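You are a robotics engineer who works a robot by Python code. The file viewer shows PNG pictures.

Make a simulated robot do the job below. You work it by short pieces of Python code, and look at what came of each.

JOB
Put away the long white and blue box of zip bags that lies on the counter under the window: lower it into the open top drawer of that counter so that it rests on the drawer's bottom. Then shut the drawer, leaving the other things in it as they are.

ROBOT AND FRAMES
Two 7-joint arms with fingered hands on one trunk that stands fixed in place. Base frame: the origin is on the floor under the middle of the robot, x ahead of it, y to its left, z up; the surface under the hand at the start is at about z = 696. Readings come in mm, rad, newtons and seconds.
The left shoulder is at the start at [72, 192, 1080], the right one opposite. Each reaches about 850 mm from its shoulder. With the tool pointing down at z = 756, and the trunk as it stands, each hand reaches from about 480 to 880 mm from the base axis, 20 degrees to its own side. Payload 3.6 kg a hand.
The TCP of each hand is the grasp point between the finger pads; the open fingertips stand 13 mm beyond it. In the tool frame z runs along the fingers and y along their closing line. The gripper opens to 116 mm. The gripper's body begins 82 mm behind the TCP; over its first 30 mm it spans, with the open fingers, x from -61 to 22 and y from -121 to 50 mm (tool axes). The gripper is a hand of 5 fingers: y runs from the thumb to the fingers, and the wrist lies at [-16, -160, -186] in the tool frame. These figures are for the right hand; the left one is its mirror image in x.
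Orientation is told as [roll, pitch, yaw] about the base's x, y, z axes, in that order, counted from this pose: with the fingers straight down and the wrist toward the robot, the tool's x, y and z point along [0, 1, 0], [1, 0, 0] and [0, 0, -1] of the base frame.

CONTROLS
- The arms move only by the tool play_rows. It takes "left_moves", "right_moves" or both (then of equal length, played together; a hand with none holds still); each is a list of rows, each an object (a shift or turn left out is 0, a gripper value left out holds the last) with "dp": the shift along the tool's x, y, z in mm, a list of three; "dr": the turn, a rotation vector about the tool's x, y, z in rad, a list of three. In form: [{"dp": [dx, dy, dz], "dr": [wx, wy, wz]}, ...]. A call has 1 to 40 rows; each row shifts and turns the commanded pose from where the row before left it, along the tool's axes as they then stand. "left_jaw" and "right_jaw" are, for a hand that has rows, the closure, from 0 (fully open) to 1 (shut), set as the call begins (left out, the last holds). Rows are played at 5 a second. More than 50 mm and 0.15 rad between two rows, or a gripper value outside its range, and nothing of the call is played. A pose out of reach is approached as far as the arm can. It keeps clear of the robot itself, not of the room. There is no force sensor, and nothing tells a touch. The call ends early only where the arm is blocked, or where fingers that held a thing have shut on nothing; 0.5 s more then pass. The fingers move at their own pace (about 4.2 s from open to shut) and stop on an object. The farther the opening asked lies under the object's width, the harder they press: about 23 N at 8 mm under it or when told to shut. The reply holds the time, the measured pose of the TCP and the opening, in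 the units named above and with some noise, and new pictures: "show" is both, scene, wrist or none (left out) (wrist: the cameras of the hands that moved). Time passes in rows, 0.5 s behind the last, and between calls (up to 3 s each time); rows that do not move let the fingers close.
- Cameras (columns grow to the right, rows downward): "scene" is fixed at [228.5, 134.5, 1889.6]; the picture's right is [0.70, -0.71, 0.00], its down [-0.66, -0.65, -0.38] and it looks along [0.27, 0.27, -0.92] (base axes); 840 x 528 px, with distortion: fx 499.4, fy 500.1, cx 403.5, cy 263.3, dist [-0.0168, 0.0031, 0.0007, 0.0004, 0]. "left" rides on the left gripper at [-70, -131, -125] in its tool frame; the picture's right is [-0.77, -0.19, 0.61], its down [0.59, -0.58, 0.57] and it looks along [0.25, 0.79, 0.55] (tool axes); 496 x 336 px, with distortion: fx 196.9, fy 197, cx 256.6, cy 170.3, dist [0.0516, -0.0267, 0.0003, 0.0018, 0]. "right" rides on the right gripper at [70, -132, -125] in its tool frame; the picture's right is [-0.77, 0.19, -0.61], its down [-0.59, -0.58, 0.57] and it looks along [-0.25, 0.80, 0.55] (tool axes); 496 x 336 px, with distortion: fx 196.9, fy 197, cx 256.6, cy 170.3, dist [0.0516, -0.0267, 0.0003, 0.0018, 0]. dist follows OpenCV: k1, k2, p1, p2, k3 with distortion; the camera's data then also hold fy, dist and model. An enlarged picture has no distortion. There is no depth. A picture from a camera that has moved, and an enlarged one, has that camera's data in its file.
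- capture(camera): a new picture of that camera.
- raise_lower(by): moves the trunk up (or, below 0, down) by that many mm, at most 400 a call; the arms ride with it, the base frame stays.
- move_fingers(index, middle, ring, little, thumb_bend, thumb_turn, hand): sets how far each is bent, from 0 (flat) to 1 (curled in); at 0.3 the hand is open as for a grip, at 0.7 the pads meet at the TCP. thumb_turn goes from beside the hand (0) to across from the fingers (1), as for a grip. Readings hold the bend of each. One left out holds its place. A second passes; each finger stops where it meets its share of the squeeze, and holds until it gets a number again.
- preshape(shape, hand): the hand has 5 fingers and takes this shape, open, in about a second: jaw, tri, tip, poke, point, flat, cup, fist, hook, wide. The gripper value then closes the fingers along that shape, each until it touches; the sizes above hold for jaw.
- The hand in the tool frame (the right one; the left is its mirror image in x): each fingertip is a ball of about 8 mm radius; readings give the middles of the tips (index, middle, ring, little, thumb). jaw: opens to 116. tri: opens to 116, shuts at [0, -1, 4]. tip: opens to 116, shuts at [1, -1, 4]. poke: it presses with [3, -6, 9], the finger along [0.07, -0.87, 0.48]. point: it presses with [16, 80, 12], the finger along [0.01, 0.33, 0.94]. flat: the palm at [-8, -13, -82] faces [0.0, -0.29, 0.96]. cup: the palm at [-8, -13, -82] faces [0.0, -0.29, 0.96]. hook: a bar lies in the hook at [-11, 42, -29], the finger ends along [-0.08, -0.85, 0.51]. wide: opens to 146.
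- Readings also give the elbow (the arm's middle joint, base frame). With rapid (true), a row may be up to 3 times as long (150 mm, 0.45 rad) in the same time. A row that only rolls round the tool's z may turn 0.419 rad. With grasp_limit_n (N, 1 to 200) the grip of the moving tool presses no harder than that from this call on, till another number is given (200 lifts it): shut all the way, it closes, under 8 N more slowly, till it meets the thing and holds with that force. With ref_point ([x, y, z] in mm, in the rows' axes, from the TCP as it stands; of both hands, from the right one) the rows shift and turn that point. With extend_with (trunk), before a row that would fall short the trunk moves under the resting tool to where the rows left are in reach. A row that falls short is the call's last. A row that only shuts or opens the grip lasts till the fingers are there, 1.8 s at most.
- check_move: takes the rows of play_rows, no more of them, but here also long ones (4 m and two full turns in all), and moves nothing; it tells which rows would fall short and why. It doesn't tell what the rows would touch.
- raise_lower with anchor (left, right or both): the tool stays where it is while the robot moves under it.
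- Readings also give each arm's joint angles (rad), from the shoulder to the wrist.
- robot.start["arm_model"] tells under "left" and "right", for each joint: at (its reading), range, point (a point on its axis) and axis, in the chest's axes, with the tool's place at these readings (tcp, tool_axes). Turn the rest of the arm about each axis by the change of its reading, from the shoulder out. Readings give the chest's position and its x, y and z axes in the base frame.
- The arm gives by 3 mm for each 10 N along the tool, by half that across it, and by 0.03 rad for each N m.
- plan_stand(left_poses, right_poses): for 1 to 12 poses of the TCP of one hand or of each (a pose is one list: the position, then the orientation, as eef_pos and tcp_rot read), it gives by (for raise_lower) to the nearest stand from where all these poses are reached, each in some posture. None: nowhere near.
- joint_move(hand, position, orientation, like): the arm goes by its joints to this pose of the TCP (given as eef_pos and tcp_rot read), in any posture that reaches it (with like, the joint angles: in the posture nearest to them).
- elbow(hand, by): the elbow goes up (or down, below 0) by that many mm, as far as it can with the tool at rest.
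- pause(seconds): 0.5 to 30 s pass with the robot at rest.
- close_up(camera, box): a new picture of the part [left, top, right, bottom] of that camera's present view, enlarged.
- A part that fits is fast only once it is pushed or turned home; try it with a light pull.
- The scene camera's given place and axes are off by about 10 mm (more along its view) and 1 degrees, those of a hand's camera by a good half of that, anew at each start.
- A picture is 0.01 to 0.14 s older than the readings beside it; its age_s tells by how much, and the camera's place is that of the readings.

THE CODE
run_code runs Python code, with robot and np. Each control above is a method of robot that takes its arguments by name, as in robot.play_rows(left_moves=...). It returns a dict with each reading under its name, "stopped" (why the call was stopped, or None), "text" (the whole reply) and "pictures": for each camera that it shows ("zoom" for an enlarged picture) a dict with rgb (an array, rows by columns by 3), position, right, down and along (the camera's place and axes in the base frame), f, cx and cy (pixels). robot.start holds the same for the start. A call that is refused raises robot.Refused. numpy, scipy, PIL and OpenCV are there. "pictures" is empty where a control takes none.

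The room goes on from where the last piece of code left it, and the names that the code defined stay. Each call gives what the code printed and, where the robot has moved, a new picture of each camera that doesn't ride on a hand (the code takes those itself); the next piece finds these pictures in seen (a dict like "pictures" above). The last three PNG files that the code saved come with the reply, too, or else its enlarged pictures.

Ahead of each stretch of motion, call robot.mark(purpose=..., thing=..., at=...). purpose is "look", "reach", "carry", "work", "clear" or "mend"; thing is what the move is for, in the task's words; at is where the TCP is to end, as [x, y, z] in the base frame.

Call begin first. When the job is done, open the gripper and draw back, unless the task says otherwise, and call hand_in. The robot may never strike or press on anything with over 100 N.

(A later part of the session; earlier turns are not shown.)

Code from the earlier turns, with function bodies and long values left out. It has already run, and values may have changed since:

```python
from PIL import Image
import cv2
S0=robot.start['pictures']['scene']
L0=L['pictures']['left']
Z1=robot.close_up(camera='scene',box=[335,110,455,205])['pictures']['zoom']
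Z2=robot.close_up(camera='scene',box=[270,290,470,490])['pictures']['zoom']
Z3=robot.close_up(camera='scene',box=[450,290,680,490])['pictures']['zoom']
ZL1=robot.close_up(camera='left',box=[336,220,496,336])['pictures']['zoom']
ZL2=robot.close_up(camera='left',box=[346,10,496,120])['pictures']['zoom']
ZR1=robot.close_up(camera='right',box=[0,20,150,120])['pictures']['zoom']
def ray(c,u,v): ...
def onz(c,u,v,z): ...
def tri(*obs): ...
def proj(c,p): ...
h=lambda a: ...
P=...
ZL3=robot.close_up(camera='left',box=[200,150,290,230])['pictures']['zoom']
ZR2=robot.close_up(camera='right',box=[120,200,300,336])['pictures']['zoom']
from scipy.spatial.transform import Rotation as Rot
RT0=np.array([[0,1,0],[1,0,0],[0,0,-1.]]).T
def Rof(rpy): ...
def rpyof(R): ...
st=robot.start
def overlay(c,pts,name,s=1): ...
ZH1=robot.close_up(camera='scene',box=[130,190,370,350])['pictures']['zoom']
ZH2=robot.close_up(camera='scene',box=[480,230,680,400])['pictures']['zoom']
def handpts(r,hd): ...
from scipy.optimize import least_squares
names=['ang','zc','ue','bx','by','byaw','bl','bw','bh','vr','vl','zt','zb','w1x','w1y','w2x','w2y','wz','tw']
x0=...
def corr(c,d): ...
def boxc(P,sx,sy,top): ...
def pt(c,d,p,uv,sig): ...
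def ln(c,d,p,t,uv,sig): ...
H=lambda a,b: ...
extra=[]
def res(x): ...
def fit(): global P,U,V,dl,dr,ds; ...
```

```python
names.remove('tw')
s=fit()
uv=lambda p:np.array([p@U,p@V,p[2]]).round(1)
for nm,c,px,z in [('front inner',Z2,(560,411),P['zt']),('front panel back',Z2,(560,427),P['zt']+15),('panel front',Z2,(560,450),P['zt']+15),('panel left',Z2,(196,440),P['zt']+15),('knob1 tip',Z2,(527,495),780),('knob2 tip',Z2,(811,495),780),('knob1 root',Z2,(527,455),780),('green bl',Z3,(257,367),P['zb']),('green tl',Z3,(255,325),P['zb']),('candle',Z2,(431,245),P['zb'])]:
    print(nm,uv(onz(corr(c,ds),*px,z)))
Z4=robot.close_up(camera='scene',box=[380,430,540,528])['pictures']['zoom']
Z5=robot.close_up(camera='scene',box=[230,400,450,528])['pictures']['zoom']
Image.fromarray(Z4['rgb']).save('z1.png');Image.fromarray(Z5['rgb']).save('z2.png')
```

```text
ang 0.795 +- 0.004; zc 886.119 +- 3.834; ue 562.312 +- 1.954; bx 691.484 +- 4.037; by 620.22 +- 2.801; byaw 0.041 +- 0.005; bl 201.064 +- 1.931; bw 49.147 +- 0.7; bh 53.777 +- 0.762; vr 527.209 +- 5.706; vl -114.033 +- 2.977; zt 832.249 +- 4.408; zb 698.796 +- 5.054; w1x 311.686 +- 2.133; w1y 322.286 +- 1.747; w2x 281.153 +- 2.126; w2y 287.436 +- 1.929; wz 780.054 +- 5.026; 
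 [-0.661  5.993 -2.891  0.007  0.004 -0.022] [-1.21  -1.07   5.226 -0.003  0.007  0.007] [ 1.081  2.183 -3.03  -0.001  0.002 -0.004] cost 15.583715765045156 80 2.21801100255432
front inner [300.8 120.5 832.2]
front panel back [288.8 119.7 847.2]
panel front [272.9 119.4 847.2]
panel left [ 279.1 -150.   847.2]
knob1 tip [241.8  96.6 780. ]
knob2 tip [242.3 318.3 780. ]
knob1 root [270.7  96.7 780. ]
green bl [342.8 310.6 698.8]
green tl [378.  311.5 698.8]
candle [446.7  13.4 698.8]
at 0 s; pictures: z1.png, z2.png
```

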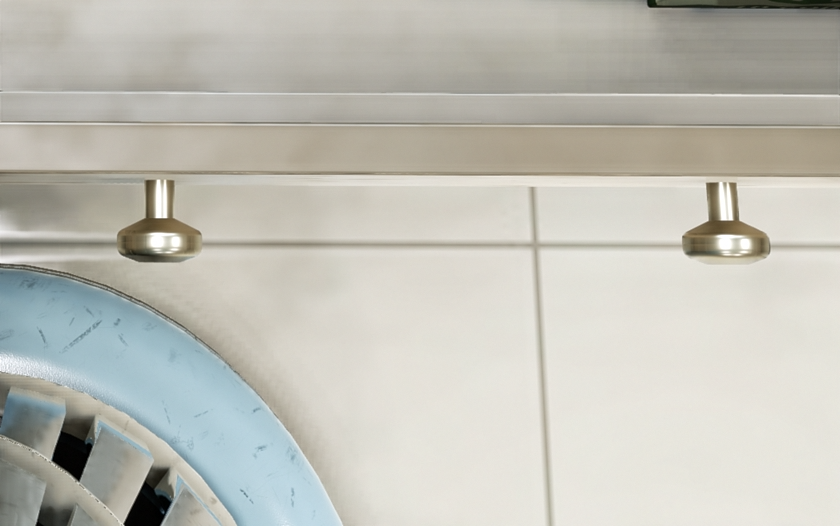

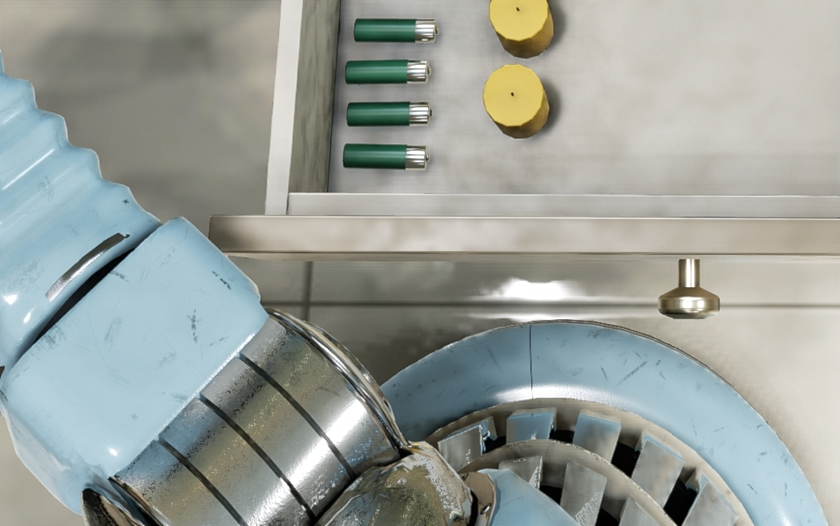

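```python
AM=robot.start['arm_model']
def fk(hd,q,r):
    m=AM[hd];Rc=np.array(r['chest axes']).T;pc=np.array(r['chest position'])
    Rm=np.eye(3);t=np.zeros(3);pts=[];axs=[]
    for i in range(7):
        p=np.array(m['point'][i]);a=np.array(m['axis'][i]);a/=np.linalg.norm(a)
        pts.append(pc+Rc@(Rm@p+t));axs.append(Rc@Rm@a)
        Ri=Rot.from_rotvec(a*(q[i]-m['at'][i])).as_matrix()
        t=t+Rm@(p-Ri@p);Rm=Rm@Ri
    return pc+Rc@(Rm@np.array(m['tcp'])+t),Rc@Rm@np.array(m['tool_axes']).T,pts,axs
def ik(hd,p,Rt,q0,r,n=60):
    q=np.array(q0,float);rg=np.array(AM[hd]['range'])
    for _ in range(n):
        pp,RR,pts,axs=fk(hd,q,r)
        e=np.r_[(p-pp)/300,Rot.from_matrix(Rt@RR.T).as_rotvec()]
        if np.linalg.norm(e)<1e-4:break
        J=np.array([np.r_[np.cross(a,pp-o)/300,a] for a,o in zip(axs,pts)]).T
        dq=J.T@np.linalg.solve(J@J.T+1e-3*np.eye(6),e)
        q=np.clip(q+dq*min(1,0.3/np.abs(dq).max()),rg[:,0],rg[:,1])
    return q,np.linalg.norm(e[:3])*300,np.linalg.norm(e[3:]),pts
def row(p0,R0_,p1,R1):
    return {'dp':[float(a) for a in R0_.T@(np.array(p1)-p0)],'dr':[float(a) for a in Rot.from_matrix(R0_.T@R1).as_rotvec()]}
def rows_of(poses): return [row(*poses[i],*poses[i+1]) for i in range(len(poses)-1)]
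def pose(r,hd): return np.array(r[hd+'_eef_pos'],float),Rof(r[hd+'_tcp_rot'])
def G(yaw,roll=0,pitch=0):
    # yaw of closing line; roll about closing line; pitch>0 lowers the wrist
    return Rot.from_euler('z',yaw,degrees=True).as_matrix()@Rot.from_euler('y',-pitch,degrees=True).as_matrix()@Rot.from_euler('x',-roll,degrees=True).as_matrix()@RT0
pl=pose(st,'left')
for roll,pitch in [(20,0),(25,0),(30,0),(35,0),(40,0),(20,10),(25,10),(30,10),(25,5),(30,5)]:
    Rg=G(92.3,roll,pitch);pg=np.array([688,620,915.])
    q,e,er,pts=ik('left',pg,Rg,st['left_joint angles'],st,200)
    print(roll,pitch,q,round(e,1),round(er,3),'elb',pts[3].round(),'wr',pts[5].round(),np.linalg.norm(pts[5]-pts[1]).round())
    print('   ',robot.check_move(left_moves=rows_of([pl,(pg+[-30,-15,100],Rg),(pg,Rg)]))['text'])
```

```text
20 0 [ 1.261  1.003 -0.525  0.693  0.271 -1.363  1.624] 0.0 0.0 elb [ 337.  386. 1050.] wr [ 616.  457. 1084.] 584.0
    left hand would fall short: row 1, 2 (row 1: joint 1, 2 at its end (1 is at the shoulder); short by 9.0 mm and 0.035 rad; another posture of the arm reaches the last pose; with extend_with the robot looks for a place from which the rows are in reach)
left fingertips at the last pose, as now bent (base frame): [[695.0, 686.0, 914.0], [677.0, 685.0, 907.0], [658.0, 684.0, 906.0], [636.0, 683.0, 919.0], [691.0, 552.0, 911.0]]
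25 0 [ 1.169  1.05  -0.499  0.84   0.287 -1.361  1.726] 0.0 0.0 elb [ 319.  403. 1037.] wr [ 601.  456. 1077.] 572.0
    left hand would fall short: row 2 (row 2: joint 1, 2 at its end (1 is at the shoulder); short by 100.0 mm and 0.0 rad; another posture of the arm reaches the last pose; with extend_with the robot looks for a place from which the rows are in reach)
left fingertips at the last pose, as now bent (base frame): [[695.0, 686.0, 914.0], [678.0, 685.0, 906.0], [659.0, 684.0, 903.0], [636.0, 683.0, 915.0], [692.0, 552.0, 912.0]]
30 0 [ 1.079  1.071 -0.432  0.951  0.261 -1.345  1.808] 0.0 0.0 elb [ 304.  414. 1024.] wr [ 587.  456. 1068.] 560.0
    every row is in reach
left fingertips at the last pose, as now bent (base frame): [[695.0, 686.0, 915.0], [678.0, 685.0, 906.0], [660.0, 684.0, 901.0], [636.0, 683.0, 911.0], [692.0, 552.0, 912.0]]
35 0 [ 0.99   1.066 -0.335  1.04   0.203 -1.322  1.871] 0.0 0.0 elb [ 291.  421. 1008.] wr [ 574.  455. 1058.] 550.0
    every row is in reach
left fingertips at the last pose, as now bent (base frame): [[695.0, 686.0, 916.0], [679.0, 685.0, 905.0], [662.0, 684.0, 899.0], [637.0, 683.0, 906.0], [692.0, 552.0, 912.0]]
40 0 [ 0.903  1.032 -0.212  1.113  0.118 -1.293  1.911] 0.0 0.0 elb [281. 422. 988.] wr [ 562.  455. 1047.] 540.0
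    every row is in reach
left fingertips at the last pose, as now bent (base frame): [[695.0, 686.0, 917.0], [680.0, 685.0, 905.0], [663.0, 684.0, 897.0], [638.0, 683.0, 902.0], [692.0, 552.0, 912.0]]
20 10 [ 1.186  0.984 -0.542  0.808  0.098 -1.394  1.708] 0.0 0.0 elb [ 331.  387. 1028.] wr [ 617.  430. 1054.] 575.0
    left hand would fall short: row 1, 2 (row 1: joint 1, 2 at its end (1 is at the shoulder); short by 8.0 mm and 0.035 rad; another posture of the arm reaches the last pose; with extend_with the robot looks for a place from which the rows are in reach)
left fingertips at the last pose, as now bent (base frame): [[695.0, 685.0, 925.0], [677.0, 685.0, 919.0], [658.0, 685.0, 917.0], [636.0, 682.0, 930.0], [691.0, 554.0, 900.0]]
25 10 [ 1.097  1.009 -0.474  0.926  0.072 -1.383  1.778] 0.0 0.0 elb [ 316.  400. 1015.] wr [ 602.  430. 1047.] 563.0
    every row is in reach
left fingertips at the last pose, as now bent (base frame): [[695.0, 685.0, 926.0], [677.0, 685.0, 918.0], [659.0, 685.0, 915.0], [636.0, 682.0, 926.0], [691.0, 554.0, 900.0]]
30 10 [ 1.009  1.007 -0.376  1.019  0.014 -1.359  1.829] 0.0 0.0 elb [303. 407. 999.] wr [ 588.  431. 1038.] 552.0
    every row is in reach
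left fingertips at the last pose, as now bent (base frame): [[695.0, 685.0, 927.0], [678.0, 686.0, 918.0], [660.0, 686.0, 913.0], [636.0, 683.0, 922.0], [692.0, 554.0, 900.0]]
25 5 [ 1.132  1.033 -0.49   0.89   0.184 -1.374  1.757] 0.0 0.0 elb [ 317.  402. 1027.] wr [ 602.  443. 1062.] 567.0
    left hand would fall short: row 2 (row 2: joint 1, 2 at its end (1 is at the shoulder); short by 95.0 mm and 0.0 rad; another posture of the arm reaches the last pose; with extend_with the robot looks for a place from which the rows are in reach)
left fingertips at the last pose, as now bent (base frame): [[695.0, 685.0, 920.0], [677.0, 685.0, 912.0], [659.0, 685.0, 909.0], [636.0, 683.0, 921.0], [691.0, 553.0, 906.0]]
30 5 [ 1.043  1.042 -0.405  0.991  0.14  -1.355  1.823] 0.0 0.0 elb [ 303.  412. 1012.] wr [ 588.  443. 1054.] 556.0
    every row is in reach
left fingertips at the last pose, as now bent (base frame): [[695.0, 685.0, 921.0], [678.0, 685.0, 912.0], [660.0, 685.0, 907.0], [636.0, 683.0, 916.0], [692.0, 553.0, 906.0]]
at 0 s; pictures: scene
```

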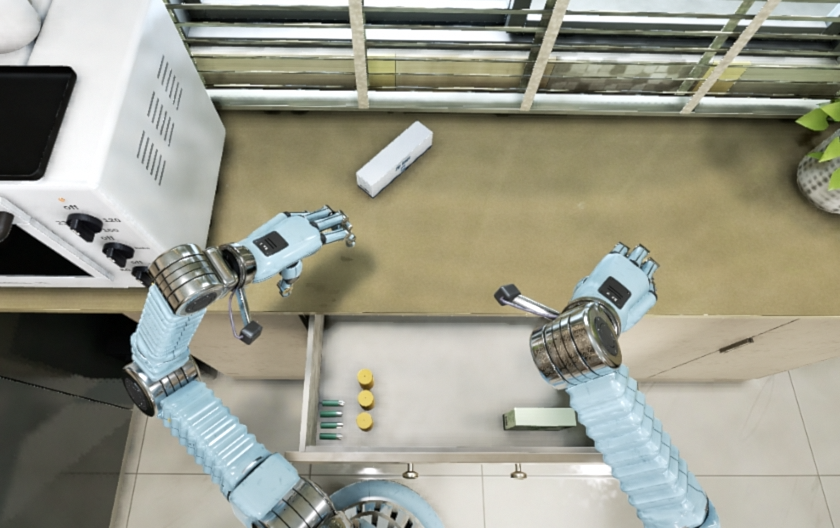

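```python
from scipy.spatial.transform import Slerp
from scipy.ndimage import gaussian_filter1d
def B(u,v,z): return U*u+V*v+np.array([0,0,z])
def path(wps,vmax=40,wmax=0.13,blend=0.8,ramp=2.5,vend=None):
    # smooth path through waypoints with rounded corners and eased ends -> list of poses
    d=[max(np.linalg.norm(wps[i+1][0]-wps[i][0])/vmax,Rot.from_matrix(wps[i][1].T@wps[i+1][1]).magnitude()/wmax,1e-3) for i in range(len(wps)-1)]
    s=np.r_[0,np.cumsum(d)];T=s[-1];N=800;ss=np.linspace(0,T,N)
    Pp=np.array([np.interp(ss,s,[w[0][k] for w in wps]) for k in range(3)]).T
    Q=Slerp(s,Rot.from_matrix([w[1] for w in wps]))(np.clip(ss,0,T)).as_quat()
    for i in range(1,N):
        if Q[i]@Q[i-1]<0:Q[i]*=-1
    X=np.c_[Pp,Q]
    if blend>0 and len(wps)>2:
        Xe=np.r_[2*X[0]-X[:0:-1],X,2*X[-1]-X[-2::-1]]
        X=gaussian_filter1d(Xe,blend/T*N,axis=0)[N-1:2*N-1]
    ramp=min(ramp,T);n=max(2,int(np.ceil(T+ramp)));tt=np.linspace(0,n,2001)
    vel=np.minimum(1,np.minimum(tt,n-tt)/ramp);cs=np.r_[0,np.cumsum((vel[1:]+vel[:-1])/2)];cs*=T/cs[-1]
    out=[]
    for k in range(n+1):
        a=np.interp(k,tt,cs);x=np.array([np.interp(a,ss,X[:,j]) for j in range(7)])
        out.append((x[:3],Rot.from_quat(x[3:]).as_matrix()))
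    out[0]=wps[0];out[-1]=wps[-1]
    return out
print('tape',uv(tri((corr(S0,ds),h(1059),h(221)),(corr(ZR1,dr),h(862),h(387)))[0]))
for roll in (22,25,28):
  Rg=G(92.3,roll);pg=np.array([688,620,921.]);pre=pg-Rg[:,2]*85
  for yw in (-10,-25):
    Rp=G(yw,roll);pp=B(432,165,733)
    w=[pl,(pre,Rg),(pg,Rg),(pg+[-25,-15,60],Rg),(B(560,140,975),G(20,roll)),(B(432,165,950),Rp),(pp,Rp)]
    print(roll,yw,robot.check_move(left_moves=rows_of(w))['text'])
    q=st['left_joint angles']
    for k,(p_,R_) in enumerate(path(w,blend=0)):
        q,e,er,pts=ik('left',p_,R_,q,st)
    print('   ',q,round(e,1),'elb',uv(pts[3]),'wr',uv(pts[5]),'cam',uv(pp+Rp@[-70,-131,-125]))
```

```text
tape [1066.6  385.5  921.2]
22 -10 left hand would fall short: row 1, 2, 3, 6 (row 1: joint 1, 2 at its end (1 is at the shoulder); short by 7.0 mm and 0.035 rad; another posture of the arm reaches the last pose; with extend_with the robot looks for a place from which the rows are in reach)
left fingertips at the last pose, as now bent (base frame): [[483.0, 171.0, 732.0], [486.0, 188.0, 725.0], [489.0, 206.0, 723.0], [493.0, 228.0, 735.0], [353.0, 202.0, 730.0]]
    [ 0.049  1.431 -0.533  2.331  0.205 -0.474  1.474] 0.0 elb [ 424.5 -279.7 1016.2] wr [411.4 -15.1 899.6] cam [343.   67.2 875.1]
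22 -25 left hand would fall short: row 1, 2, 3, 6 (row 1: joint 1, 2 at its end (1 is at the shoulder); short by 7.0 mm and 0.035 rad; another posture of the arm reaches the last pose; with extend_with the robot looks for a place from which the rows are in reach)
left fingertips at the last pose, as now bent (base frame): [[475.0, 155.0, 732.0], [482.0, 171.0, 725.0], [490.0, 188.0, 723.0], [500.0, 208.0, 735.0], [358.0, 219.0, 730.0]]
    [-1.152  2.357  0.526  2.114 -1.224 -0.485  3.002] 61.0 elb [ 473.6 -136.5 1181. ] wr [466.3  12.  932.6] cam [371.4  47.5 875.1]
25 -10 left hand would fall short: row 2, 3 (row 2: joint 1, 2 at its end (1 is at the shoulder); short by 79.0 mm and 0.0 rad; another posture of the arm reaches the last pose; with extend_with the robot looks for a place from which the rows are in reach)
left fingertips at the last pose, as now bent (base frame): [[483.0, 171.0, 732.0], [486.0, 188.0, 724.0], [489.0, 206.0, 721.0], [493.0, 228.0, 733.0], [353.0, 202.0, 730.0]]
    [ 0.03   1.435 -0.521  2.303  0.217 -0.402  1.497] 0.0 elb [ 422.9 -282.  1017.8] wr [418.5 -20.  895. ] cam [349.2  62.9 875.9]
25 -25 left hand would fall short: row 2, 3, 6 (row 2: joint 1, 2 at its end (1 is at the shoulder); short by 79.0 mm and 0.0 rad; another posture of the arm reaches the last pose; with extend_with the robot looks for a place from which the rows are in reach)
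left fingertips at the last pose, as now bent (base frame): [[475.0, 155.0, 732.0], [482.0, 171.0, 724.0], [490.0, 187.0, 721.0], [500.0, 208.0, 733.0], [358.0, 219.0, 730.0]]
    [-1.152  2.566  0.259  2.064  1.798  0.723  0.357] 1.4 elb [ 477.9  -78.6 1178.2] wr [467.1 -16.8 895.6] cam [378.4  45.  875.9]
28 -10 every row is in reach
left fingertips at the last pose, as now bent (base frame): [[483.0, 171.0, 733.0], [486.0, 187.0, 724.0], [489.0, 205.0, 720.0], [493.0, 228.0, 730.0], [353.0, 202.0, 730.0]]
    [-0.005  1.42  -0.484  2.272  0.281 -0.335  1.456] 0.0 elb [ 418.3 -286.  1014.2] wr [425.3 -24.7 889.9] cam [355.4  58.7 876.2]
28 -25 every row is in reach
left fingertips at the last pose, as now bent (base frame): [[475.0, 155.0, 733.0], [482.0, 170.0, 724.0], [490.0, 187.0, 720.0], [500.0, 208.0, 730.0], [358.0, 219.0, 730.0]]
    [ 0.38   1.585 -0.899  2.134  1.886 -0.041 -0.142] 0.0 elb [ 454.2 -251.  1063. ] wr [474.6 -19.9 890. ] cam [385.5  42.5 876.2]
at 0 s; pictures: scene
```

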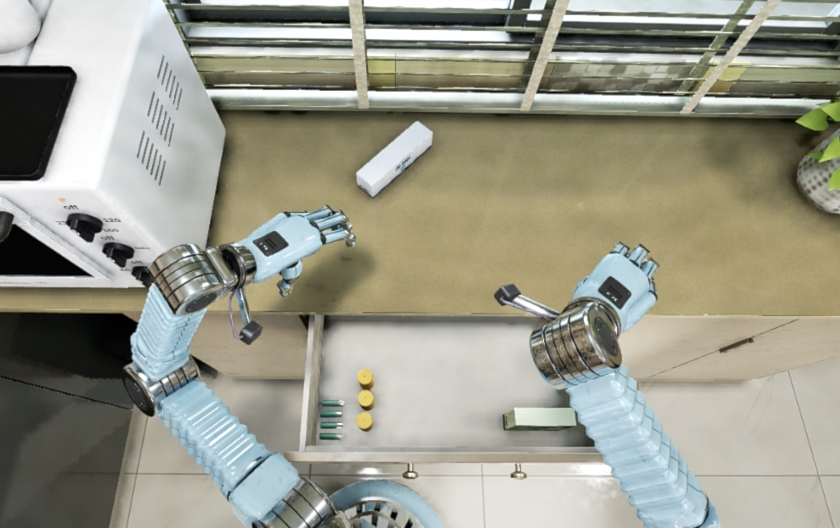

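```python
roll=28
Rg=G(92.3,roll);pg=np.array([688,620,921.]);pre=pg-Rg[:,2]*85
ra=rows_of(path([pl,(pre,Rg)],vmax=35,wmax=0.125,ramp=3))
rb=rows_of(path([(pre,Rg),(pg,Rg)],vmax=20,ramp=2))
c=robot.check_move(left_moves=ra+rb)['text'];print(len(ra),c)
if 'every row' in c:
    robot.mark(purpose='reach',thing='box of zip bags',at=[float(a) for a in pg])
    r=robot.play_rows(left_moves=ra,left_jaw=0.15,show='wrist');print(r['text'])
    L1=r['pictures']['left']
    corners=[boxc(P,a,b,c_) for a in(-1,1) for b in(-1,1) for c_ in (0,1)]
    overlay(corr(L1,dl),corners+handpts(r,'left')[:5],'l.png',2.5)
```

```text
17 every row is in reach
left fingertips at the last pose, as now bent (base frame): [[695.0, 686.0, 921.0], [678.0, 685.0, 912.0], [660.0, 684.0, 908.0], [636.0, 683.0, 918.0], [692.0, 553.0, 918.0]]
clock: 3.9
left_eef_pos: [647.6, 617.3, 995.3]
left_tcp_rot: [-0.484, 0.002, 1.609]
left_grip_width: 98.2
left_shape: jaw
left_bend: [0.36, 0.36, 0.36, 0.36, 0.36, 0.98]
left_fingertips: [[-9.3, 56.7, 5.1], [10.2, 57.5, 4.0], [27.8, 57.8, 0.6], [44.5, 60.2, -16.1], [0.2, -57.7, 6.2]]
left_joint angles: [-0.995, 2.571, 0.607, 0.937, 1.506, -0.951, 2.096]
left_elbow: [282.5, 378.9, 1214.3]
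right_eef_pos: [588.0, 108.2, 1202.6]
right_tcp_rot: [-0.001, 0.001, 0.002]
right_grip_width: 116.0
right_shape: jaw
right_bend: [0.3, 0.3, 0.3, 0.3, 0.3, 0.98]
right_fingertips: [[9.0, 65.2, 4.3], [-9.6, 66.1, 5.1], [-28.1, 66.3, 0.1], [-44.0, 65.5, -19.6], [-0.2, -66.9, 3.6]]
right_joint angles: [2.306, 0.553, -1.175, 1.295, -1.859, 1.651, -1.93]
right_elbow: [353.0, -170.4, 1286.1]
left joints allow a turn about the tool's z of: [1.047, 0.0]
trunk travel left (down, up): [-274.0, 488.0]
chest position: [56.0, 0.7, 1083.7]
chest axes: [[0.9827, -0.0002, -0.1853], [0.0001, 1.0, -0.0004], [0.1853, 0.0003, 0.9827]]
at 4 s; pictures: scene, l.png
```

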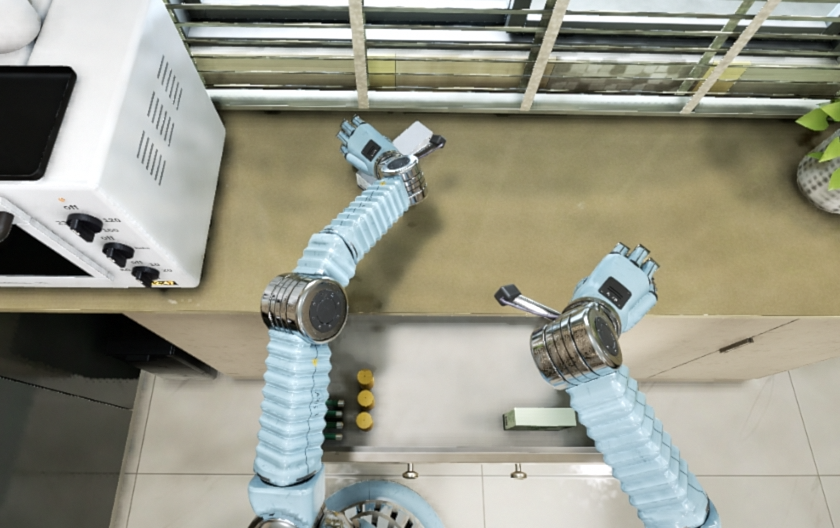

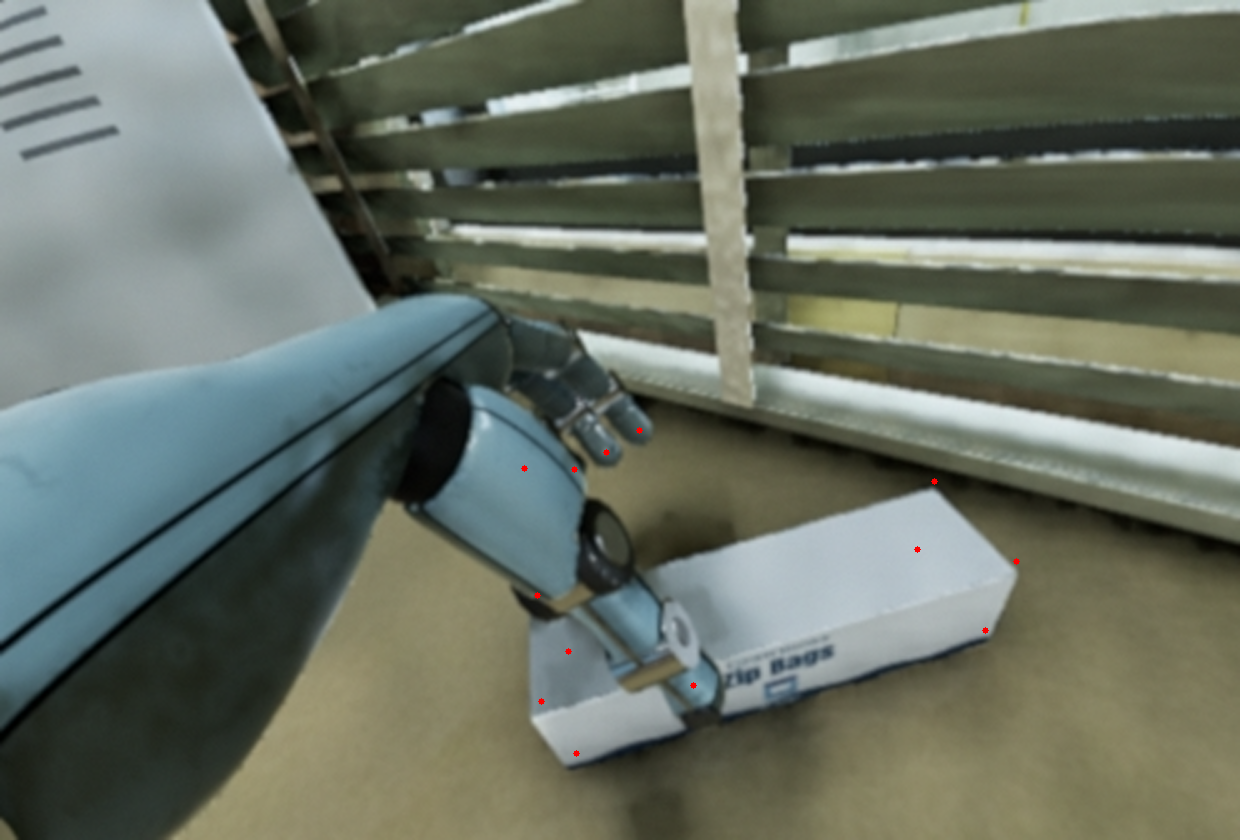

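```python
ZL4=robot.close_up(camera='left',box=[200,175,420,325])['pictures']['zoom']
overlay(corr(ZL4,dl),corners,'l.png',2)
ZL5=robot.close_up(camera='left',box=[225,130,315,195])['pictures']['zoom']
overlay(corr(ZL5,dl),handpts(r,'left')[:5],'z1.png',2)
Z6=robot.close_up(camera='scene',box=[325,85,465,175])['pictures']['zoom']
overlay(corr(Z6,ds),handpts(r,'left'),'z2.png',1)
print(ZL4['position'],L1['position'],ZL4['along'],L1['along'])
```

```text
[ 654.7  487.4 1138.8] [ 654.7  487.4 1138.8] [ 0.011  0.795 -0.606] [ 0.011  0.795 -0.606]
at 4 s; pictures: l.png, z1.png, z2.png
```

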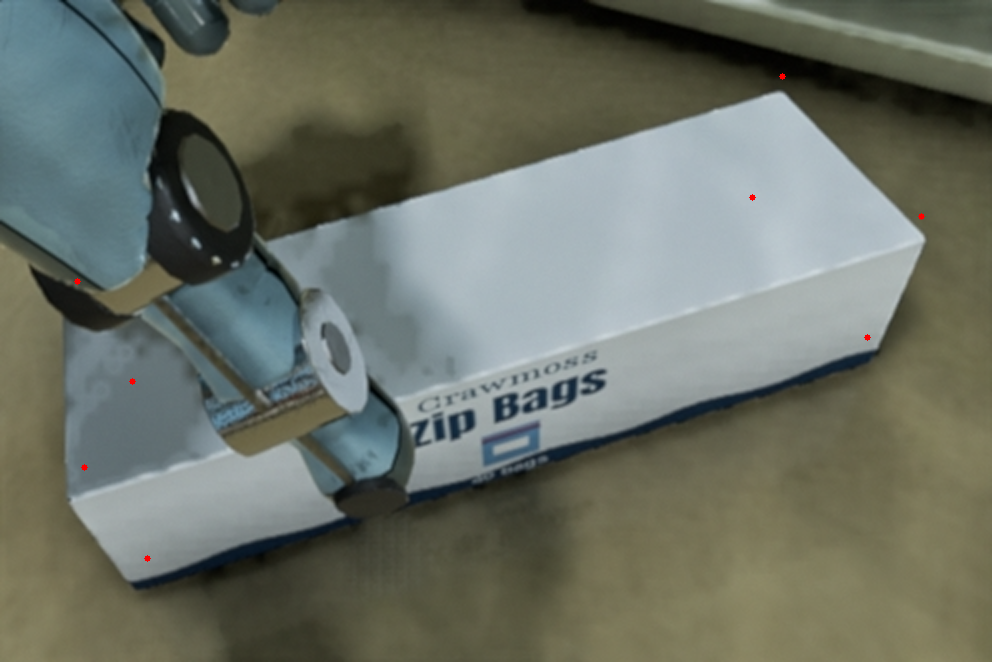

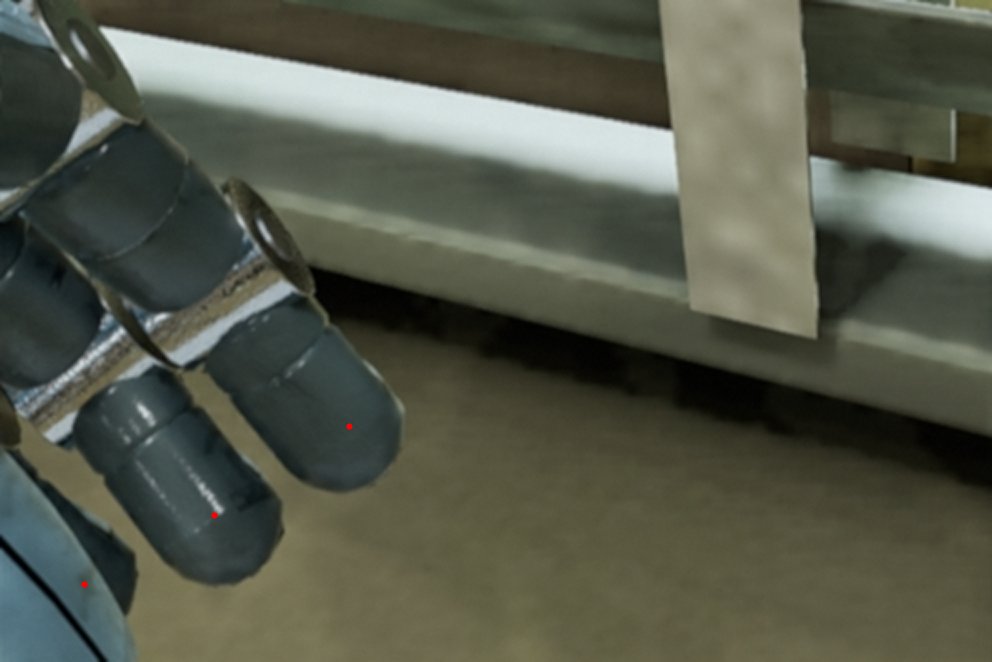

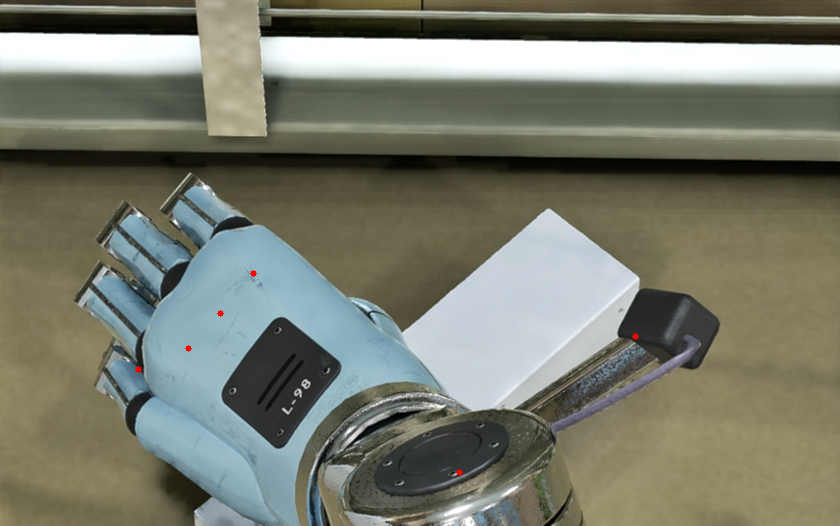

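```python
def ex1(P,ds,dl,dr,U,V):
    r_=[]
    for k,px in [((1,1,1),(783,91)),((1,-1,1),(925,237)),((1,-1,0),(874,359)),((-1,-1,1),(69,499)),((-1,-1,0),(136,590))]:
        r_+=pt(ZL4,dl,boxc(P,*k),H(*px),1.2)
    return r_
extra[:]=[ex1]
s=fit()
print(tri((corr(Z6,ds),267,136),(corr(ZL5,dl),h(817),h(338))), uv(tri((corr(Z6,ds),267,136),(corr(ZL5,dl),h(817),h(338)))[0]))
print(s.fun.round(1))
```

```text
ang 0.791 +- 0.003; zc 888.801 +- 1.509; ue 561.578 +- 1.187; bx 688.284 +- 0.896; by 615.198 +- 1.085; byaw 0.039 +- 0.004; bl 198.486 +- 0.949; bw 48.694 +- 0.475; bh 53.22 +- 0.55; vr 523.809 +- 5.256; vl -114.564 +- 2.92; zt 833.168 +- 3.939; zb 700.033 +- 4.539; w1x 312.295 +- 1.466; w1y 322.441 +- 1.396; w2x 281.825 +- 1.54; w2y 288.0 +- 1.56; wz 782.467 +- 4.023; 
 [-3.069  5.049  6.322  0.005  0.007 -0.019] [-2.089 -1.239  8.078 -0.     0.013  0.008] [ 0.401  2.961 -2.994 -0.002  0.002 -0.005] cost 20.51280708058866 90 2.109026247502944
(array([738.9, 758.7, 924.4]), [0.2, 0.2]) [1059.    -7.6  924.4]
[-0.5  0.8  0.6  0.5  0.7 -1.9 -0.7 -0.4  1.6 -0.1  2.1  1.4  0.1  1.  -0.6 -0.4  0.3 -0.8 -0.1 -0.2 -0.3  1.6  0.3 -0.4  0.2 -1.  -1.2  1.1  0.2
 -0.8  0.8 -0.3 -0.7  0.8  0.7 -0.8  0.3 -0.7  0.7  0.6  0.1 -0.5  0.2  0.   0.3 -0.2  0.   0.2 -0.2 -1.  -0.4  0.6  0.2 -0.3 -0.3  0.   1.3 -0.1
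 -0.1  0.2 -0.1  0.6  0.  -0.4 -0.   0.2  0.2 -0.6  0.1 -0.1  0.1  0.7 -0.3  0.1 -0.5  0.8 -0.6  0.3 -1.1 -0.6  0.2  0.1  1.   0.1 -1.1 -0.1 -0.2
  0.  -0.2 -0.9]
at 4 s; pictures: none, as the robot has not moved
```

```python
cur=(pre,Rg)
Rg2=G(92.2,roll);pg=np.array([685,615.5,922.])
rb=rows_of(path([cur,(pg,Rg2)],vmax=20,ramp=2))
print(len(rb),robot.check_move(left_moves=rb)['text'])
for yw in (0,-5,-12):
    Rp=G(yw,roll)
    w=[(pg,Rg2),(pg+[-30,-18,55],Rg2),(B(620,110,985),G(40,roll)),(B(432,165,960),Rp),(B(432,165,735),Rp)]
    pp_=path(w,vmax=40,wmax=0.13);rc=rows_of(pp_)
    print(yw,len(rc),robot.check_move(left_moves=rb+rc)['text'])
```

```text
7 left hand would fall short: row 3, 4, 5, 6 (row 3: joint 1, 2 at its end (1 is at the shoulder); short by 8.0 mm and 0.0 rad; another posture of the arm reaches the last pose; with extend_with the robot looks for a place from which the rows are in reach)
left fingertips at the last pose, as now bent (base frame): [[692.0, 672.0, 922.0], [675.0, 672.0, 914.0], [657.0, 672.0, 909.0], [635.0, 673.0, 916.0], [689.0, 557.0, 917.0]]
0 23 left hand would fall short: row 3, 4, 5, 6, 21, 22, 23, 24, 25, 26, 27, 28, 29, 30 (row 3: joint 1, 2 at its end (1 is at the shoulder); short by 8.0 mm and 0.0 rad; another posture of the arm reaches the last pose; with extend_with the robot looks for a place from which the rows are in reach)
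left fingertips at the last pose, as now bent (base frame): [[477.0, 181.0, 735.0], [477.0, 198.0, 727.0], [478.0, 216.0, 722.0], [480.0, 237.0, 729.0], [362.0, 188.0, 730.0]]
-5 23 left hand would fall short: row 3, 4, 5, 6, 22, 23, 24, 25, 26, 27, 28, 29 (row 3: joint 1, 2 at its end (1 is at the shoulder); short by 8.0 mm and 0.0 rad; another posture of the arm reaches the last pose; with extend_with the robot looks for a place from which the rows are in reach)
left fingertips at the last pose, as now bent (base frame): [[476.0, 176.0, 735.0], [478.0, 193.0, 727.0], [480.0, 210.0, 722.0], [484.0, 232.0, 729.0], [362.0, 193.0, 730.0]]
-12 24 left hand would fall short: row 3, 4, 5, 6 (row 3: joint 1, 2 at its end (1 is at the shoulder); short by 8.0 mm and 0.0 rad; another posture of the arm reaches the last pose; with extend_with the robot looks for a place from which the rows are in reach)
left fingertips at the last pose, as now bent (base frame): [[473.0, 169.0, 735.0], [477.0, 186.0, 727.0], [482.0, 203.0, 722.0], [488.0, 224.0, 729.0], [362.0, 200.0, 730.0]]
at 4 s; pictures: scene
```

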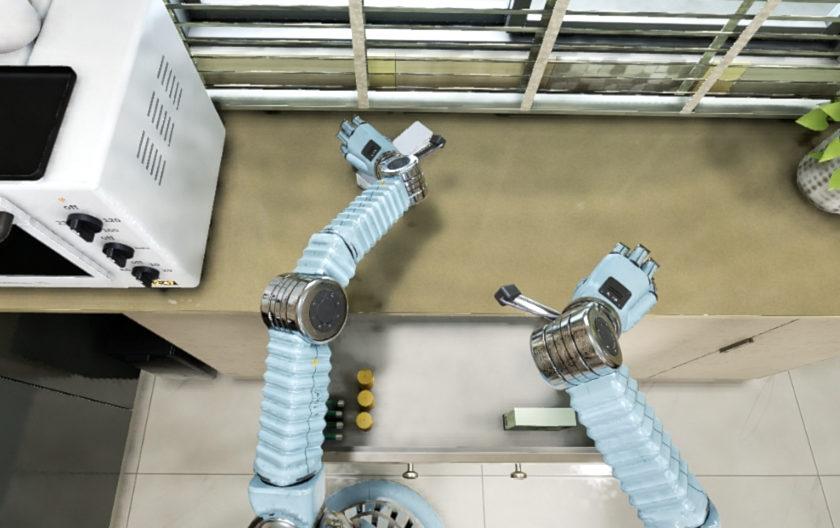

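```python
def nullwalk(hd,q,p,Rt,r,sgn,n=30,step=0.12):
    q=np.array(q,float);prev=None;out=[]
    for i in range(n):
        pp,RR,pts,axs=fk(hd,q,r)
        J=np.array([np.r_[np.cross(a,pp-o)/300,a] for a,o in zip(axs,pts)]).T
        nv=np.linalg.svd(J)[2][-1]
        if prev is None:
            if (fk(hd,q+0.01*nv,r)[2][3][2]-pts[3][2])*sgn<0: nv=-nv
        elif nv@prev<0: nv=-nv
        prev=nv
        q,e,er,pts=ik(hd,p,Rt,q+step*nv,r)
        out.append((q,e,pts))
    return out
for q,e,pts in nullwalk('left',r['left_joint angles'],pre,Rg,r,-1,30)[::2]: print(q,round(e,1),pts[3].round())
```

```text
[-1.032  2.549  0.696  0.932  1.446 -0.981  2.094] 0.0 [ 277.  384. 1207.]
[-1.107  2.509  0.878  0.927  1.331 -1.042  2.08 ] 0.0 [ 273.  394. 1198.]
[-1.152  2.492  0.979  0.925  1.272 -1.073  2.07 ] 0.0 [ 272.  398. 1192.]
[-1.152  2.492  0.979  0.925  1.272 -1.073  2.07 ] 0.0 [ 272.  398. 1192.]
[-1.152  2.492  0.979  0.925  1.272 -1.073  2.07 ] 0.0 [ 272.  398. 1192.]
[-1.152  2.492  0.979  0.925  1.272 -1.073  2.07 ] 0.0 [ 272.  398. 1192.]
[-1.152  2.492  0.979  0.925  1.272 -1.073  2.07 ] 0.0 [ 272.  398. 1192.]
[-1.152  2.492  0.979  0.925  1.272 -1.073  2.07 ] 0.0 [ 272.  398. 1192.]
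[-1.152  2.492  0.979  0.925  1.272 -1.073  2.07 ] 0.0 [ 272.  398. 1192.]
[-1.152  2.492  0.979  0.925  1.272 -1.073  2.07 ] 0.0 [ 272.  398. 1192.]
[-1.152  2.492  0.979  0.925  1.272 -1.073  2.07 ] 0.0 [ 272.  398. 1192.]
[-1.152  2.492  0.979  0.925  1.272 -1.073  2.07 ] 0.0 [ 272.  398. 1192.]
[-1.152  2.492  0.979  0.925  1.272 -1.073  2.07 ] 0.0 [ 272.  398. 1192.]
[-1.152  2.492  0.979  0.925  1.272 -1.073  2.07 ] 0.0 [ 272.  398. 1192.]
[-1.152  2.492  0.979  0.925  1.272 -1.073  2.07 ] 0.0 [ 272.  398. 1192.]
at 4 s; pictures: none, as the robot has not moved
```

```python
def ikb(hd,p,Rt,q0,r,wreg=1e-3):
    rg=np.array(AM[hd]['range']);q0=np.clip(np.array(q0,float),rg[:,0]+1e-4,rg[:,1]-1e-4)
    def f(q):
        pp,RR,_,_=fk(hd,q,r);return np.r_[(p-pp)/300,Rot.from_matrix(Rt@RR.T).as_rotvec(),wreg*(q-q0)]
    s_=least_squares(f,q0,bounds=(rg[:,0],rg[:,1]))
    return s_.x,np.linalg.norm(s_.fun[:3])*300,np.linalg.norm(s_.fun[3:6]),fk(hd,s_.x,r)[2]
def lowered(r,dz):
    r2=dict(r);r2['chest position']=np.array(r['chest position'])+[0,0,dz];return r2
for dz in (0,-20,-40,-60):
    for rl,pi_ in [(28,0),(24,0),(20,0),(28,-6),(24,-6)]:
        q,e,er,pts=ikb('left',pg,G(92.2,rl,pi_),r['left_joint angles'],lowered(r,dz))
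        print(dz,rl,pi_,q,round(e,1),pts[3].round())
for rl,pi_ in [(28,0),(24,0),(20,0),(28,-6),(24,-6),(32,0),(32,-6)]:
    print(rl,pi_,robot.check_move(left_moves=rows_of(path([cur,(pg,G(92.2,rl,pi_))],vmax=20,ramp=2)))['text'].split('\n')[0])
Rp=G(-10,roll)
print(robot.plan_stand(left_poses=[[*pg,*rpyof(Rg2)],[*B(432,165,735),*rpyof(Rp)],[*B(432,165,950),*rpyof(Rp)]]))
```

```text
0 28 0 [-1.152  2.566  0.701  0.995  1.347 -0.856  2.285] 30.4 [ 285.  387. 1186.]
0 24 0 [-1.152  2.566  0.723  0.977  1.383 -0.895  2.19 ] 35.8 [ 285.  387. 1186.]
0 20 0 [-1.152  2.566  0.743  0.962  1.41  -0.934  2.104] 41.6 [ 285.  386. 1186.]
0 28 -6 [-1.152  2.566  0.691  0.93   1.527 -0.817  2.161] 29.4 [ 285.  387. 1186.]
0 24 -6 [-1.152  2.566  0.712  0.913  1.555 -0.86   2.071] 35.2 [ 285.  387. 1186.]
-20 28 0 [-1.152  2.566  0.75   0.951  1.36  -0.894  2.22 ] 25.3 [ 285.  386. 1167.]
-20 24 0 [-1.152  2.566  0.772  0.935  1.389 -0.934  2.129] 31.1 [ 286.  386. 1167.]
-20 20 0 [-1.152  2.566  0.793  0.921  1.411 -0.974  2.048] 37.3 [ 286.  385. 1167.]
-20 28 -6 [-1.152  2.566  0.742  0.884  1.536 -0.861  2.097] 24.9 [ 285.  386. 1166.]
-20 24 -6 [-1.152  2.566  0.763  0.868  1.558 -0.905  2.014] 31.0 [ 286.  386. 1167.]
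-40 28 0 [-1.152  2.566  0.804  0.907  1.366 -0.933  2.155] 21.1 [ 286.  385. 1148.]
-40 24 0 [-1.152  2.566  0.826  0.892  1.389 -0.973  2.07 ] 27.3 [ 286.  384. 1148.]
-40 20 0 [-1.152  2.566  0.847  0.88   1.405 -1.014  1.993] 33.8 [ 286.  384. 1148.]
-40 28 -6 [-1.152  2.566  0.797  0.837  1.538 -0.906  2.037] 21.4 [ 286.  385. 1147.]
-40 24 -6 [-1.152  2.566  0.819  0.824  1.552 -0.95   1.959] 27.9 [ 286.  385. 1148.]
-60 28 0 [-1.152  2.566  0.861  0.863  1.365 -0.973  2.091] 18.0 [ 286.  384. 1129.]
-60 24 0 [-1.152  2.566  0.884  0.85   1.382 -1.014  2.011] 24.5 [ 287.  383. 1129.]
-60 20 0 [-1.152  2.566  0.905  0.839  1.392 -1.054  1.939] 31.2 [ 287.  383. 1130.]
-60 28 -6 [-1.152  2.566  0.858  0.792  1.53  -0.952  1.979] 18.9 [ 286.  384. 1129.]
-60 24 -6 [-1.152  2.566  0.88   0.78   1.538 -0.995  1.906] 25.7 [ 287.  383. 1129.]
28 0 left hand would fall short: row 3, 4, 5, 6 (row 3: joint 1, 2 at its end (1 is at the shoulder); short by 8.0 mm and 0.0 rad; another posture of the arm reaches the last pose; with extend_with the robot looks for a place from which the rows are in reach)
24 0 left hand would fall short: row 3, 4, 5, 6 (row 3: joint 1, 2 at its end (1 is at the shoulder); short by 12.0 mm and 0.017 rad; another posture of the arm reaches the last pose; with extend_with the robot looks for a place from which the rows are in reach)
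20 0 left hand would fall short: row 3, 4, 5, 6, 7 (row 3: joint 1, 2 at its end (1 is at the shoulder); short by 15.0 mm and 0.017 rad; another posture of the arm reaches the last pose; with extend_with the robot looks for a place from which the rows are in reach)
28 -6 left hand would fall short: row 3, 4, 5, 6 (row 3: joint 1, 2 at its end (1 is at the shoulder); short by 8.0 mm and 0.017 rad; another posture of the arm reaches the last pose; with extend_with the robot looks for a place from which the rows are in reach)
24 -6 left hand would fall short: row 3, 4, 5, 6 (row 3: joint 1, 2 at its end (1 is at the shoulder); short by 12.0 mm and 0.017 rad; another posture of the arm reaches the last pose; with extend_with the robot looks for a place from which the rows are in reach)
32 0 left hand would fall short: row 4, 5, 6 (row 4: joint 1, 2 at its end (1 is at the shoulder); short by 18.0 mm and 0.017 rad; another posture of the arm reaches the last pose; with extend_with the robot looks for a place from which the rows are in reach)
32 -6 left hand would fall short: row 4, 5, 6 (row 4: joint 1, 2 at its end (1 is at the shoulder); short by 18.0 mm and 0.017 rad; another posture of the arm reaches the last pose; with extend_with the robot looks for a place from which the rows are in reach)
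{'stopped': None, 'text': 'by: -100.0', 'by': -100.0, 'pictures': {}}
at 4 s; pictures: scene
```

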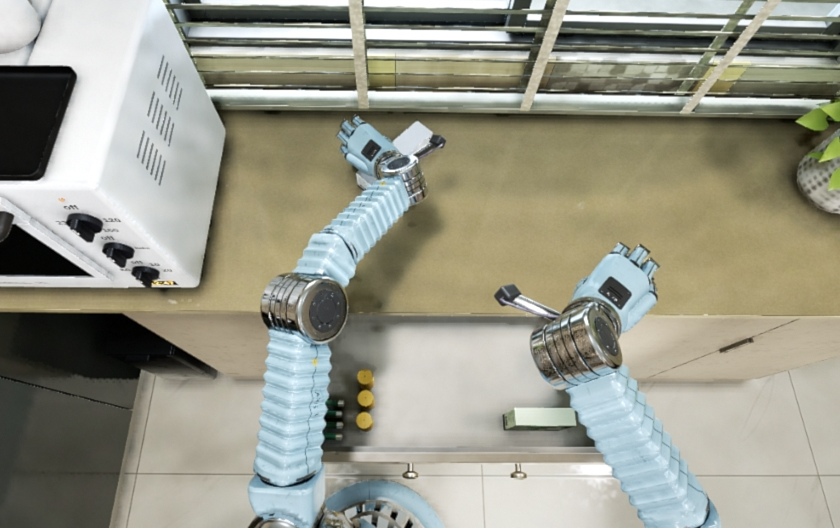

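```python
robot.mark(purpose='reach',thing='box of zip bags',at=[680.,615.,922.])
r=robot.raise_lower(by=-100,anchor='left');print(r['text'])
for x_ in (685,678,670):
    for rl in (28,31,34):
        p_=np.array([x_,615.2+(x_-688)*0.039,923])
        q,e,er,pts=ikb('left',p_,G(92.2,rl),r['left_joint angles'],r)
        print(x_,rl,q,round(e,1),pts[3].round(),robot.check_move(left_moves=rows_of(path([pose(r,'left'),(p_,G(92.2,rl))],vmax=20,ramp=2)))['text'].split('\n')[0][:120])
```

```text
clock: 6.1
left_eef_pos: [647.7, 617.6, 995.3]
left_tcp_rot: [-0.488, 0.004, 1.61]
left_grip_width: 98.2
left_shape: jaw
left_bend: [0.36, 0.36, 0.36, 0.36, 0.36, 0.98]
left_fingertips: [[-9.3, 56.7, 5.1], [10.2, 57.5, 4.0], [27.8, 57.8, 0.6], [44.5, 60.2, -16.1], [0.2, -57.7, 6.2]]
left_joint angles: [-0.546, 2.391, 0.632, 1.049, 1.395, -1.178, 1.934]
left_elbow: [266.9, 404.4, 1144.2]
right_eef_pos: [588.7, 108.1, 1102.5]
right_tcp_rot: [-0.003, -0.001, 0.002]
right_grip_width: 116.0
right_shape: jaw
right_bend: [0.3, 0.3, 0.3, 0.3, 0.3, 0.98]
right_fingertips: [[9.0, 65.2, 4.3], [-9.6, 66.1, 5.1], [-28.1, 66.3, 0.1], [-44.0, 65.5, -19.6], [-0.2, -66.9, 3.6]]
right_joint angles: [2.47, 0.62, -1.201, 1.428, -1.805, 1.702, -1.831]
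right_elbow: [383.1, -181.5, 1193.3]
trunk travel left (down, up): [-174.0, 588.0]
chest position: [91.5, 0.6, 982.8]
chest axes: [[0.9523, -0.0001, -0.3051], [0.0, 1.0, -0.0004], [0.3051, 0.0004, 0.9523]]
685 28 [-0.82   2.515  0.661  0.92   1.465 -1.028  2.031] 0.0 [ 310.  383. 1114.] every row is in reach
685 31 [-0.788  2.483  0.643  0.994  1.404 -1.001  2.126] 0.0 [ 302.  390. 1118.] every row is in reach
685 34 [-0.762  2.452  0.63   1.059  1.339 -0.979  2.221] 0.0 [ 294.  396. 1120.] every row is in reach
678 28 [-0.784  2.487  0.646  0.978  1.435 -1.037  2.058] 0.0 [ 302.  389. 1119.] every row is in reach
678 31 [-0.754  2.455  0.63   1.047  1.374 -1.013  2.15 ] 0.0 [ 294.  395. 1122.] every row is in reach
678 34 [-0.731  2.425  0.62   1.109  1.309 -0.992  2.241] 0.0 [ 287.  402. 1123.] every row is in reach
670 28 [-0.744  2.456  0.63   1.04   1.403 -1.049  2.086] 0.0 [ 294.  395. 1123.] every row is in reach
670 31 [-0.717  2.424  0.618  1.104  1.341 -1.028  2.174] 0.0 [ 286.  401. 1125.] every row is in reach
670 34 [-0.696  2.393  0.611  1.163  1.276 -1.01   2.261] 0.0 [ 278.  408. 1125.] every row is in reach
at 6 s; pictures: scene
```

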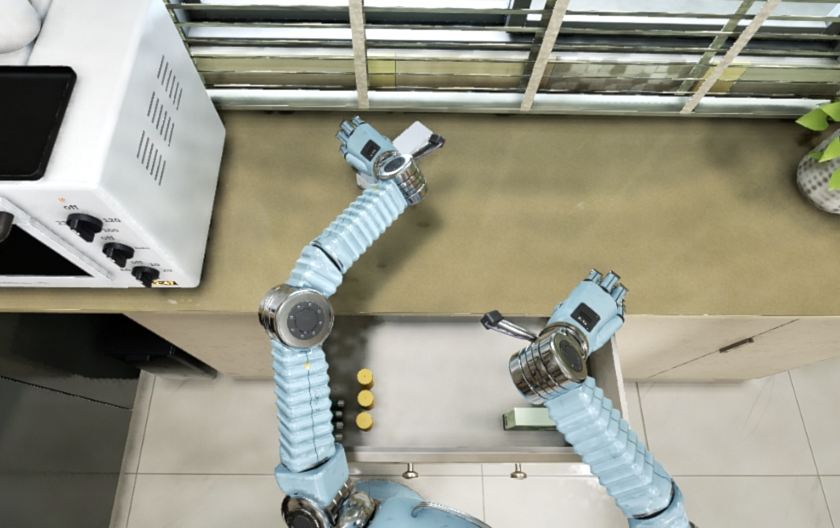

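```python
pg=np.array([686,615.2,922.]);Rg2=G(92.2,28)
pb=path([pose(r,'left'),(pg,Rg2)],vmax=20,ramp=2);rb=rows_of(pb)
for yw,vv in [(0,165),(-5,165),(-12,165),(-20,165),(-12,135),(-20,135),(-30,150)]:
    Rp=G(yw,roll)
    w=[(pg,Rg2),(pg+[-25,-15,55],Rg2),(B(640,110,985),G(35,roll)),(B(432,vv,950),Rp),(B(432,vv,735),Rp)]
    pp_=path(w,vmax=40,wmax=0.13);rc=rows_of(pp_)
    print(yw,vv,len(rc),robot.check_move(left_moves=rb+rc)['text'].split('\n')[0])
    q=r['left_joint angles']
    for k,(p_,R_) in enumerate(pb+pp_):
        q,e,er,pts=ikb('left',p_,R_,q,r)
        if k>=len(pb+pp_)-9 and (len(pb+pp_)-1-k)%4==0: print('   ',q,round(e,1),'elb',uv(pts[3]),'wr',uv(pts[5]),np.linalg.norm(pts[5]-pts[1]).round())
```

```text
0 165 23 left hand would fall short: row 23, 24, 25, 26, 27, 28, 29 (row 23: joint 4 at its end (1 is at the shoulder); short by 28.0 mm and 0.07 rad; the last pose is in reach with the trunk moved by 50.0 mm; with extend_with the robot looks for a place from which the rows are in reach)
    [-0.06   1.468  1.079  2.503  1.538 -1.302  1.277] 0.0 elb [ 440.2 -274.3  968.1] wr [ 414.   -25.7 1114. ] 245.0
    [-1.152  1.613  1.348  2.513  1.221 -0.486  1.247] 28.9 elb [ 401.9 -293.8 1069.4] wr [ 438.5  -14.  1005. ] 242.0
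    [-1.152  1.852  0.776  2.513 -0.235 -0.49   2.397] 15.3 elb [ 448.8 -245.  1062.7] wr [413.5 -20.2 883.9] 242.0
-5 165 23 left hand would fall short: row 23, 24, 25, 26, 27, 28, 29 (row 23: joint 4 at its end (1 is at the shoulder); short by 6.0 mm and 0.017 rad; the last pose is in reach with the trunk moved by 50.0 mm; with extend_with the robot looks for a place from which the rows are in reach)
    [-0.054  1.446  1.066  2.469  1.586 -1.276  1.17 ] 0.0 elb [ 439.  -275.1  961.2] wr [ 426.1  -29.7 1114. ] 254.0
    [-1.152  1.595  1.332  2.513  1.316 -0.44   1.089] 19.3 elb [ 397.7 -297.8 1068.1] wr [ 439.7  -19.1 1002.3] 242.0
    [-1.152  1.817  0.799  2.513 -0.187 -0.41   2.293] 5.8 elb [ 442.6 -253.4 1062.3] wr [416.6 -23.1 888.9] 242.0
-12 165 24 left hand would fall short: row 26, 27, 28 (row 26: joint 1, 4 at its end (1 is at the shoulder); short by 13.0 mm and 0.0 rad; another posture of the arm reaches the last pose; with extend_with the robot looks for a place from which the rows are in reach)
    [-0.036  1.423  1.034  2.425  1.676 -1.239  1.005] 0.0 elb [ 439.  -274.5  953.3] wr [ 441.4  -32.9 1112.7] 266.0
    [-1.152  1.579  1.316  2.513  1.468 -0.399  0.856] 5.7 elb [ 394.1 -301.1 1067. ] wr [440.6 -23.5 999.4] 242.0
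    [-0.765  1.704  0.508  2.491  0.299 -0.275  1.72 ] 0.0 elb [ 430.6 -276.3 1035.1] wr [431.2 -24.8 891.8] 248.0
-20 165 25 every row is in reach
    [-0.007  1.411  0.986  2.361  1.784 -1.215  0.816] 0.0 elb [ 441.2 -271.5  947.9] wr [ 462.1  -34.  1111.9] 283.0
    [-0.104  1.217  0.678  2.491  1.609 -1.029  0.576] 0.0 elb [ 409.4 -285.9  888.3] wr [457.6 -23.  999.4] 248.0
    [-0.177  1.047  0.353  2.437  1.353 -0.873  0.371] 0.0 elb [ 368.3 -293.4  840.3] wr [457.6 -23.  891.9] 263.0
-12 135 24 left hand would fall short: row 26, 27, 28, 29 (row 26: joint 4 at its end (1 is at the shoulder); short by 25.0 mm and 0.0 rad; another posture of the arm reaches the last pose; with extend_with the robot looks for a place from which the rows are in reach)
    [-0.043  1.335  1.112  2.429  1.724 -1.324  0.938] 0.0 elb [ 428.7 -280.9  929.5] wr [ 441.4  -57.1 1112.7] 265.0
    [-1.152  1.451  1.296  2.513  1.733 -0.417  0.532] 7.6 elb [ 362.7 -325.4 1059.9] wr [443.9 -54.3 999.3] 242.0
    [-0.882  1.548  0.611  2.495  0.715 -0.226  1.208] 0.0 elb [ 395.5 -310.3 1023.1] wr [431.2 -54.8 891.9] 247.0
-20 135 25 every row is in reach
    [-0.015  1.325  1.066  2.365  1.824 -1.311  0.762] 0.0 elb [ 431.2 -277.4  924.6] wr [ 462.1  -58.9 1111.9] 282.0
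    [-0.116  1.061  0.796  2.5    1.675 -1.189  0.474] 0.0 elb [ 382.4 -289.5  850.5] wr [457.6 -53.  999.4] 246.0
    [-0.215  0.855  0.499  2.444  1.436 -1.056  0.208] 0.0 elb [ 324.  -293.9  803.2] wr [457.6 -53.  891.9] 261.0
-30 150 26 every row is in reach
    [ 0.037  1.373  0.951  2.273  1.929 -1.265  0.574] 0.0 elb [ 442.4 -268.1  934.4] wr [ 489.6  -44.2 1111.6] 306.0
    [-0.043  1.171  0.678  2.379  1.815 -1.147  0.288] 0.0 elb [ 411.  -277.7  872.4] wr [ 489.9  -30.7 1001.1] 278.0
    [-0.125  0.993  0.406  2.33   1.604 -1.029  0.052] 0.0 elb [ 367.2 -283.9  824. ] wr [489.9 -30.7 891.9] 291.0
at 6 s; pictures: scene
```

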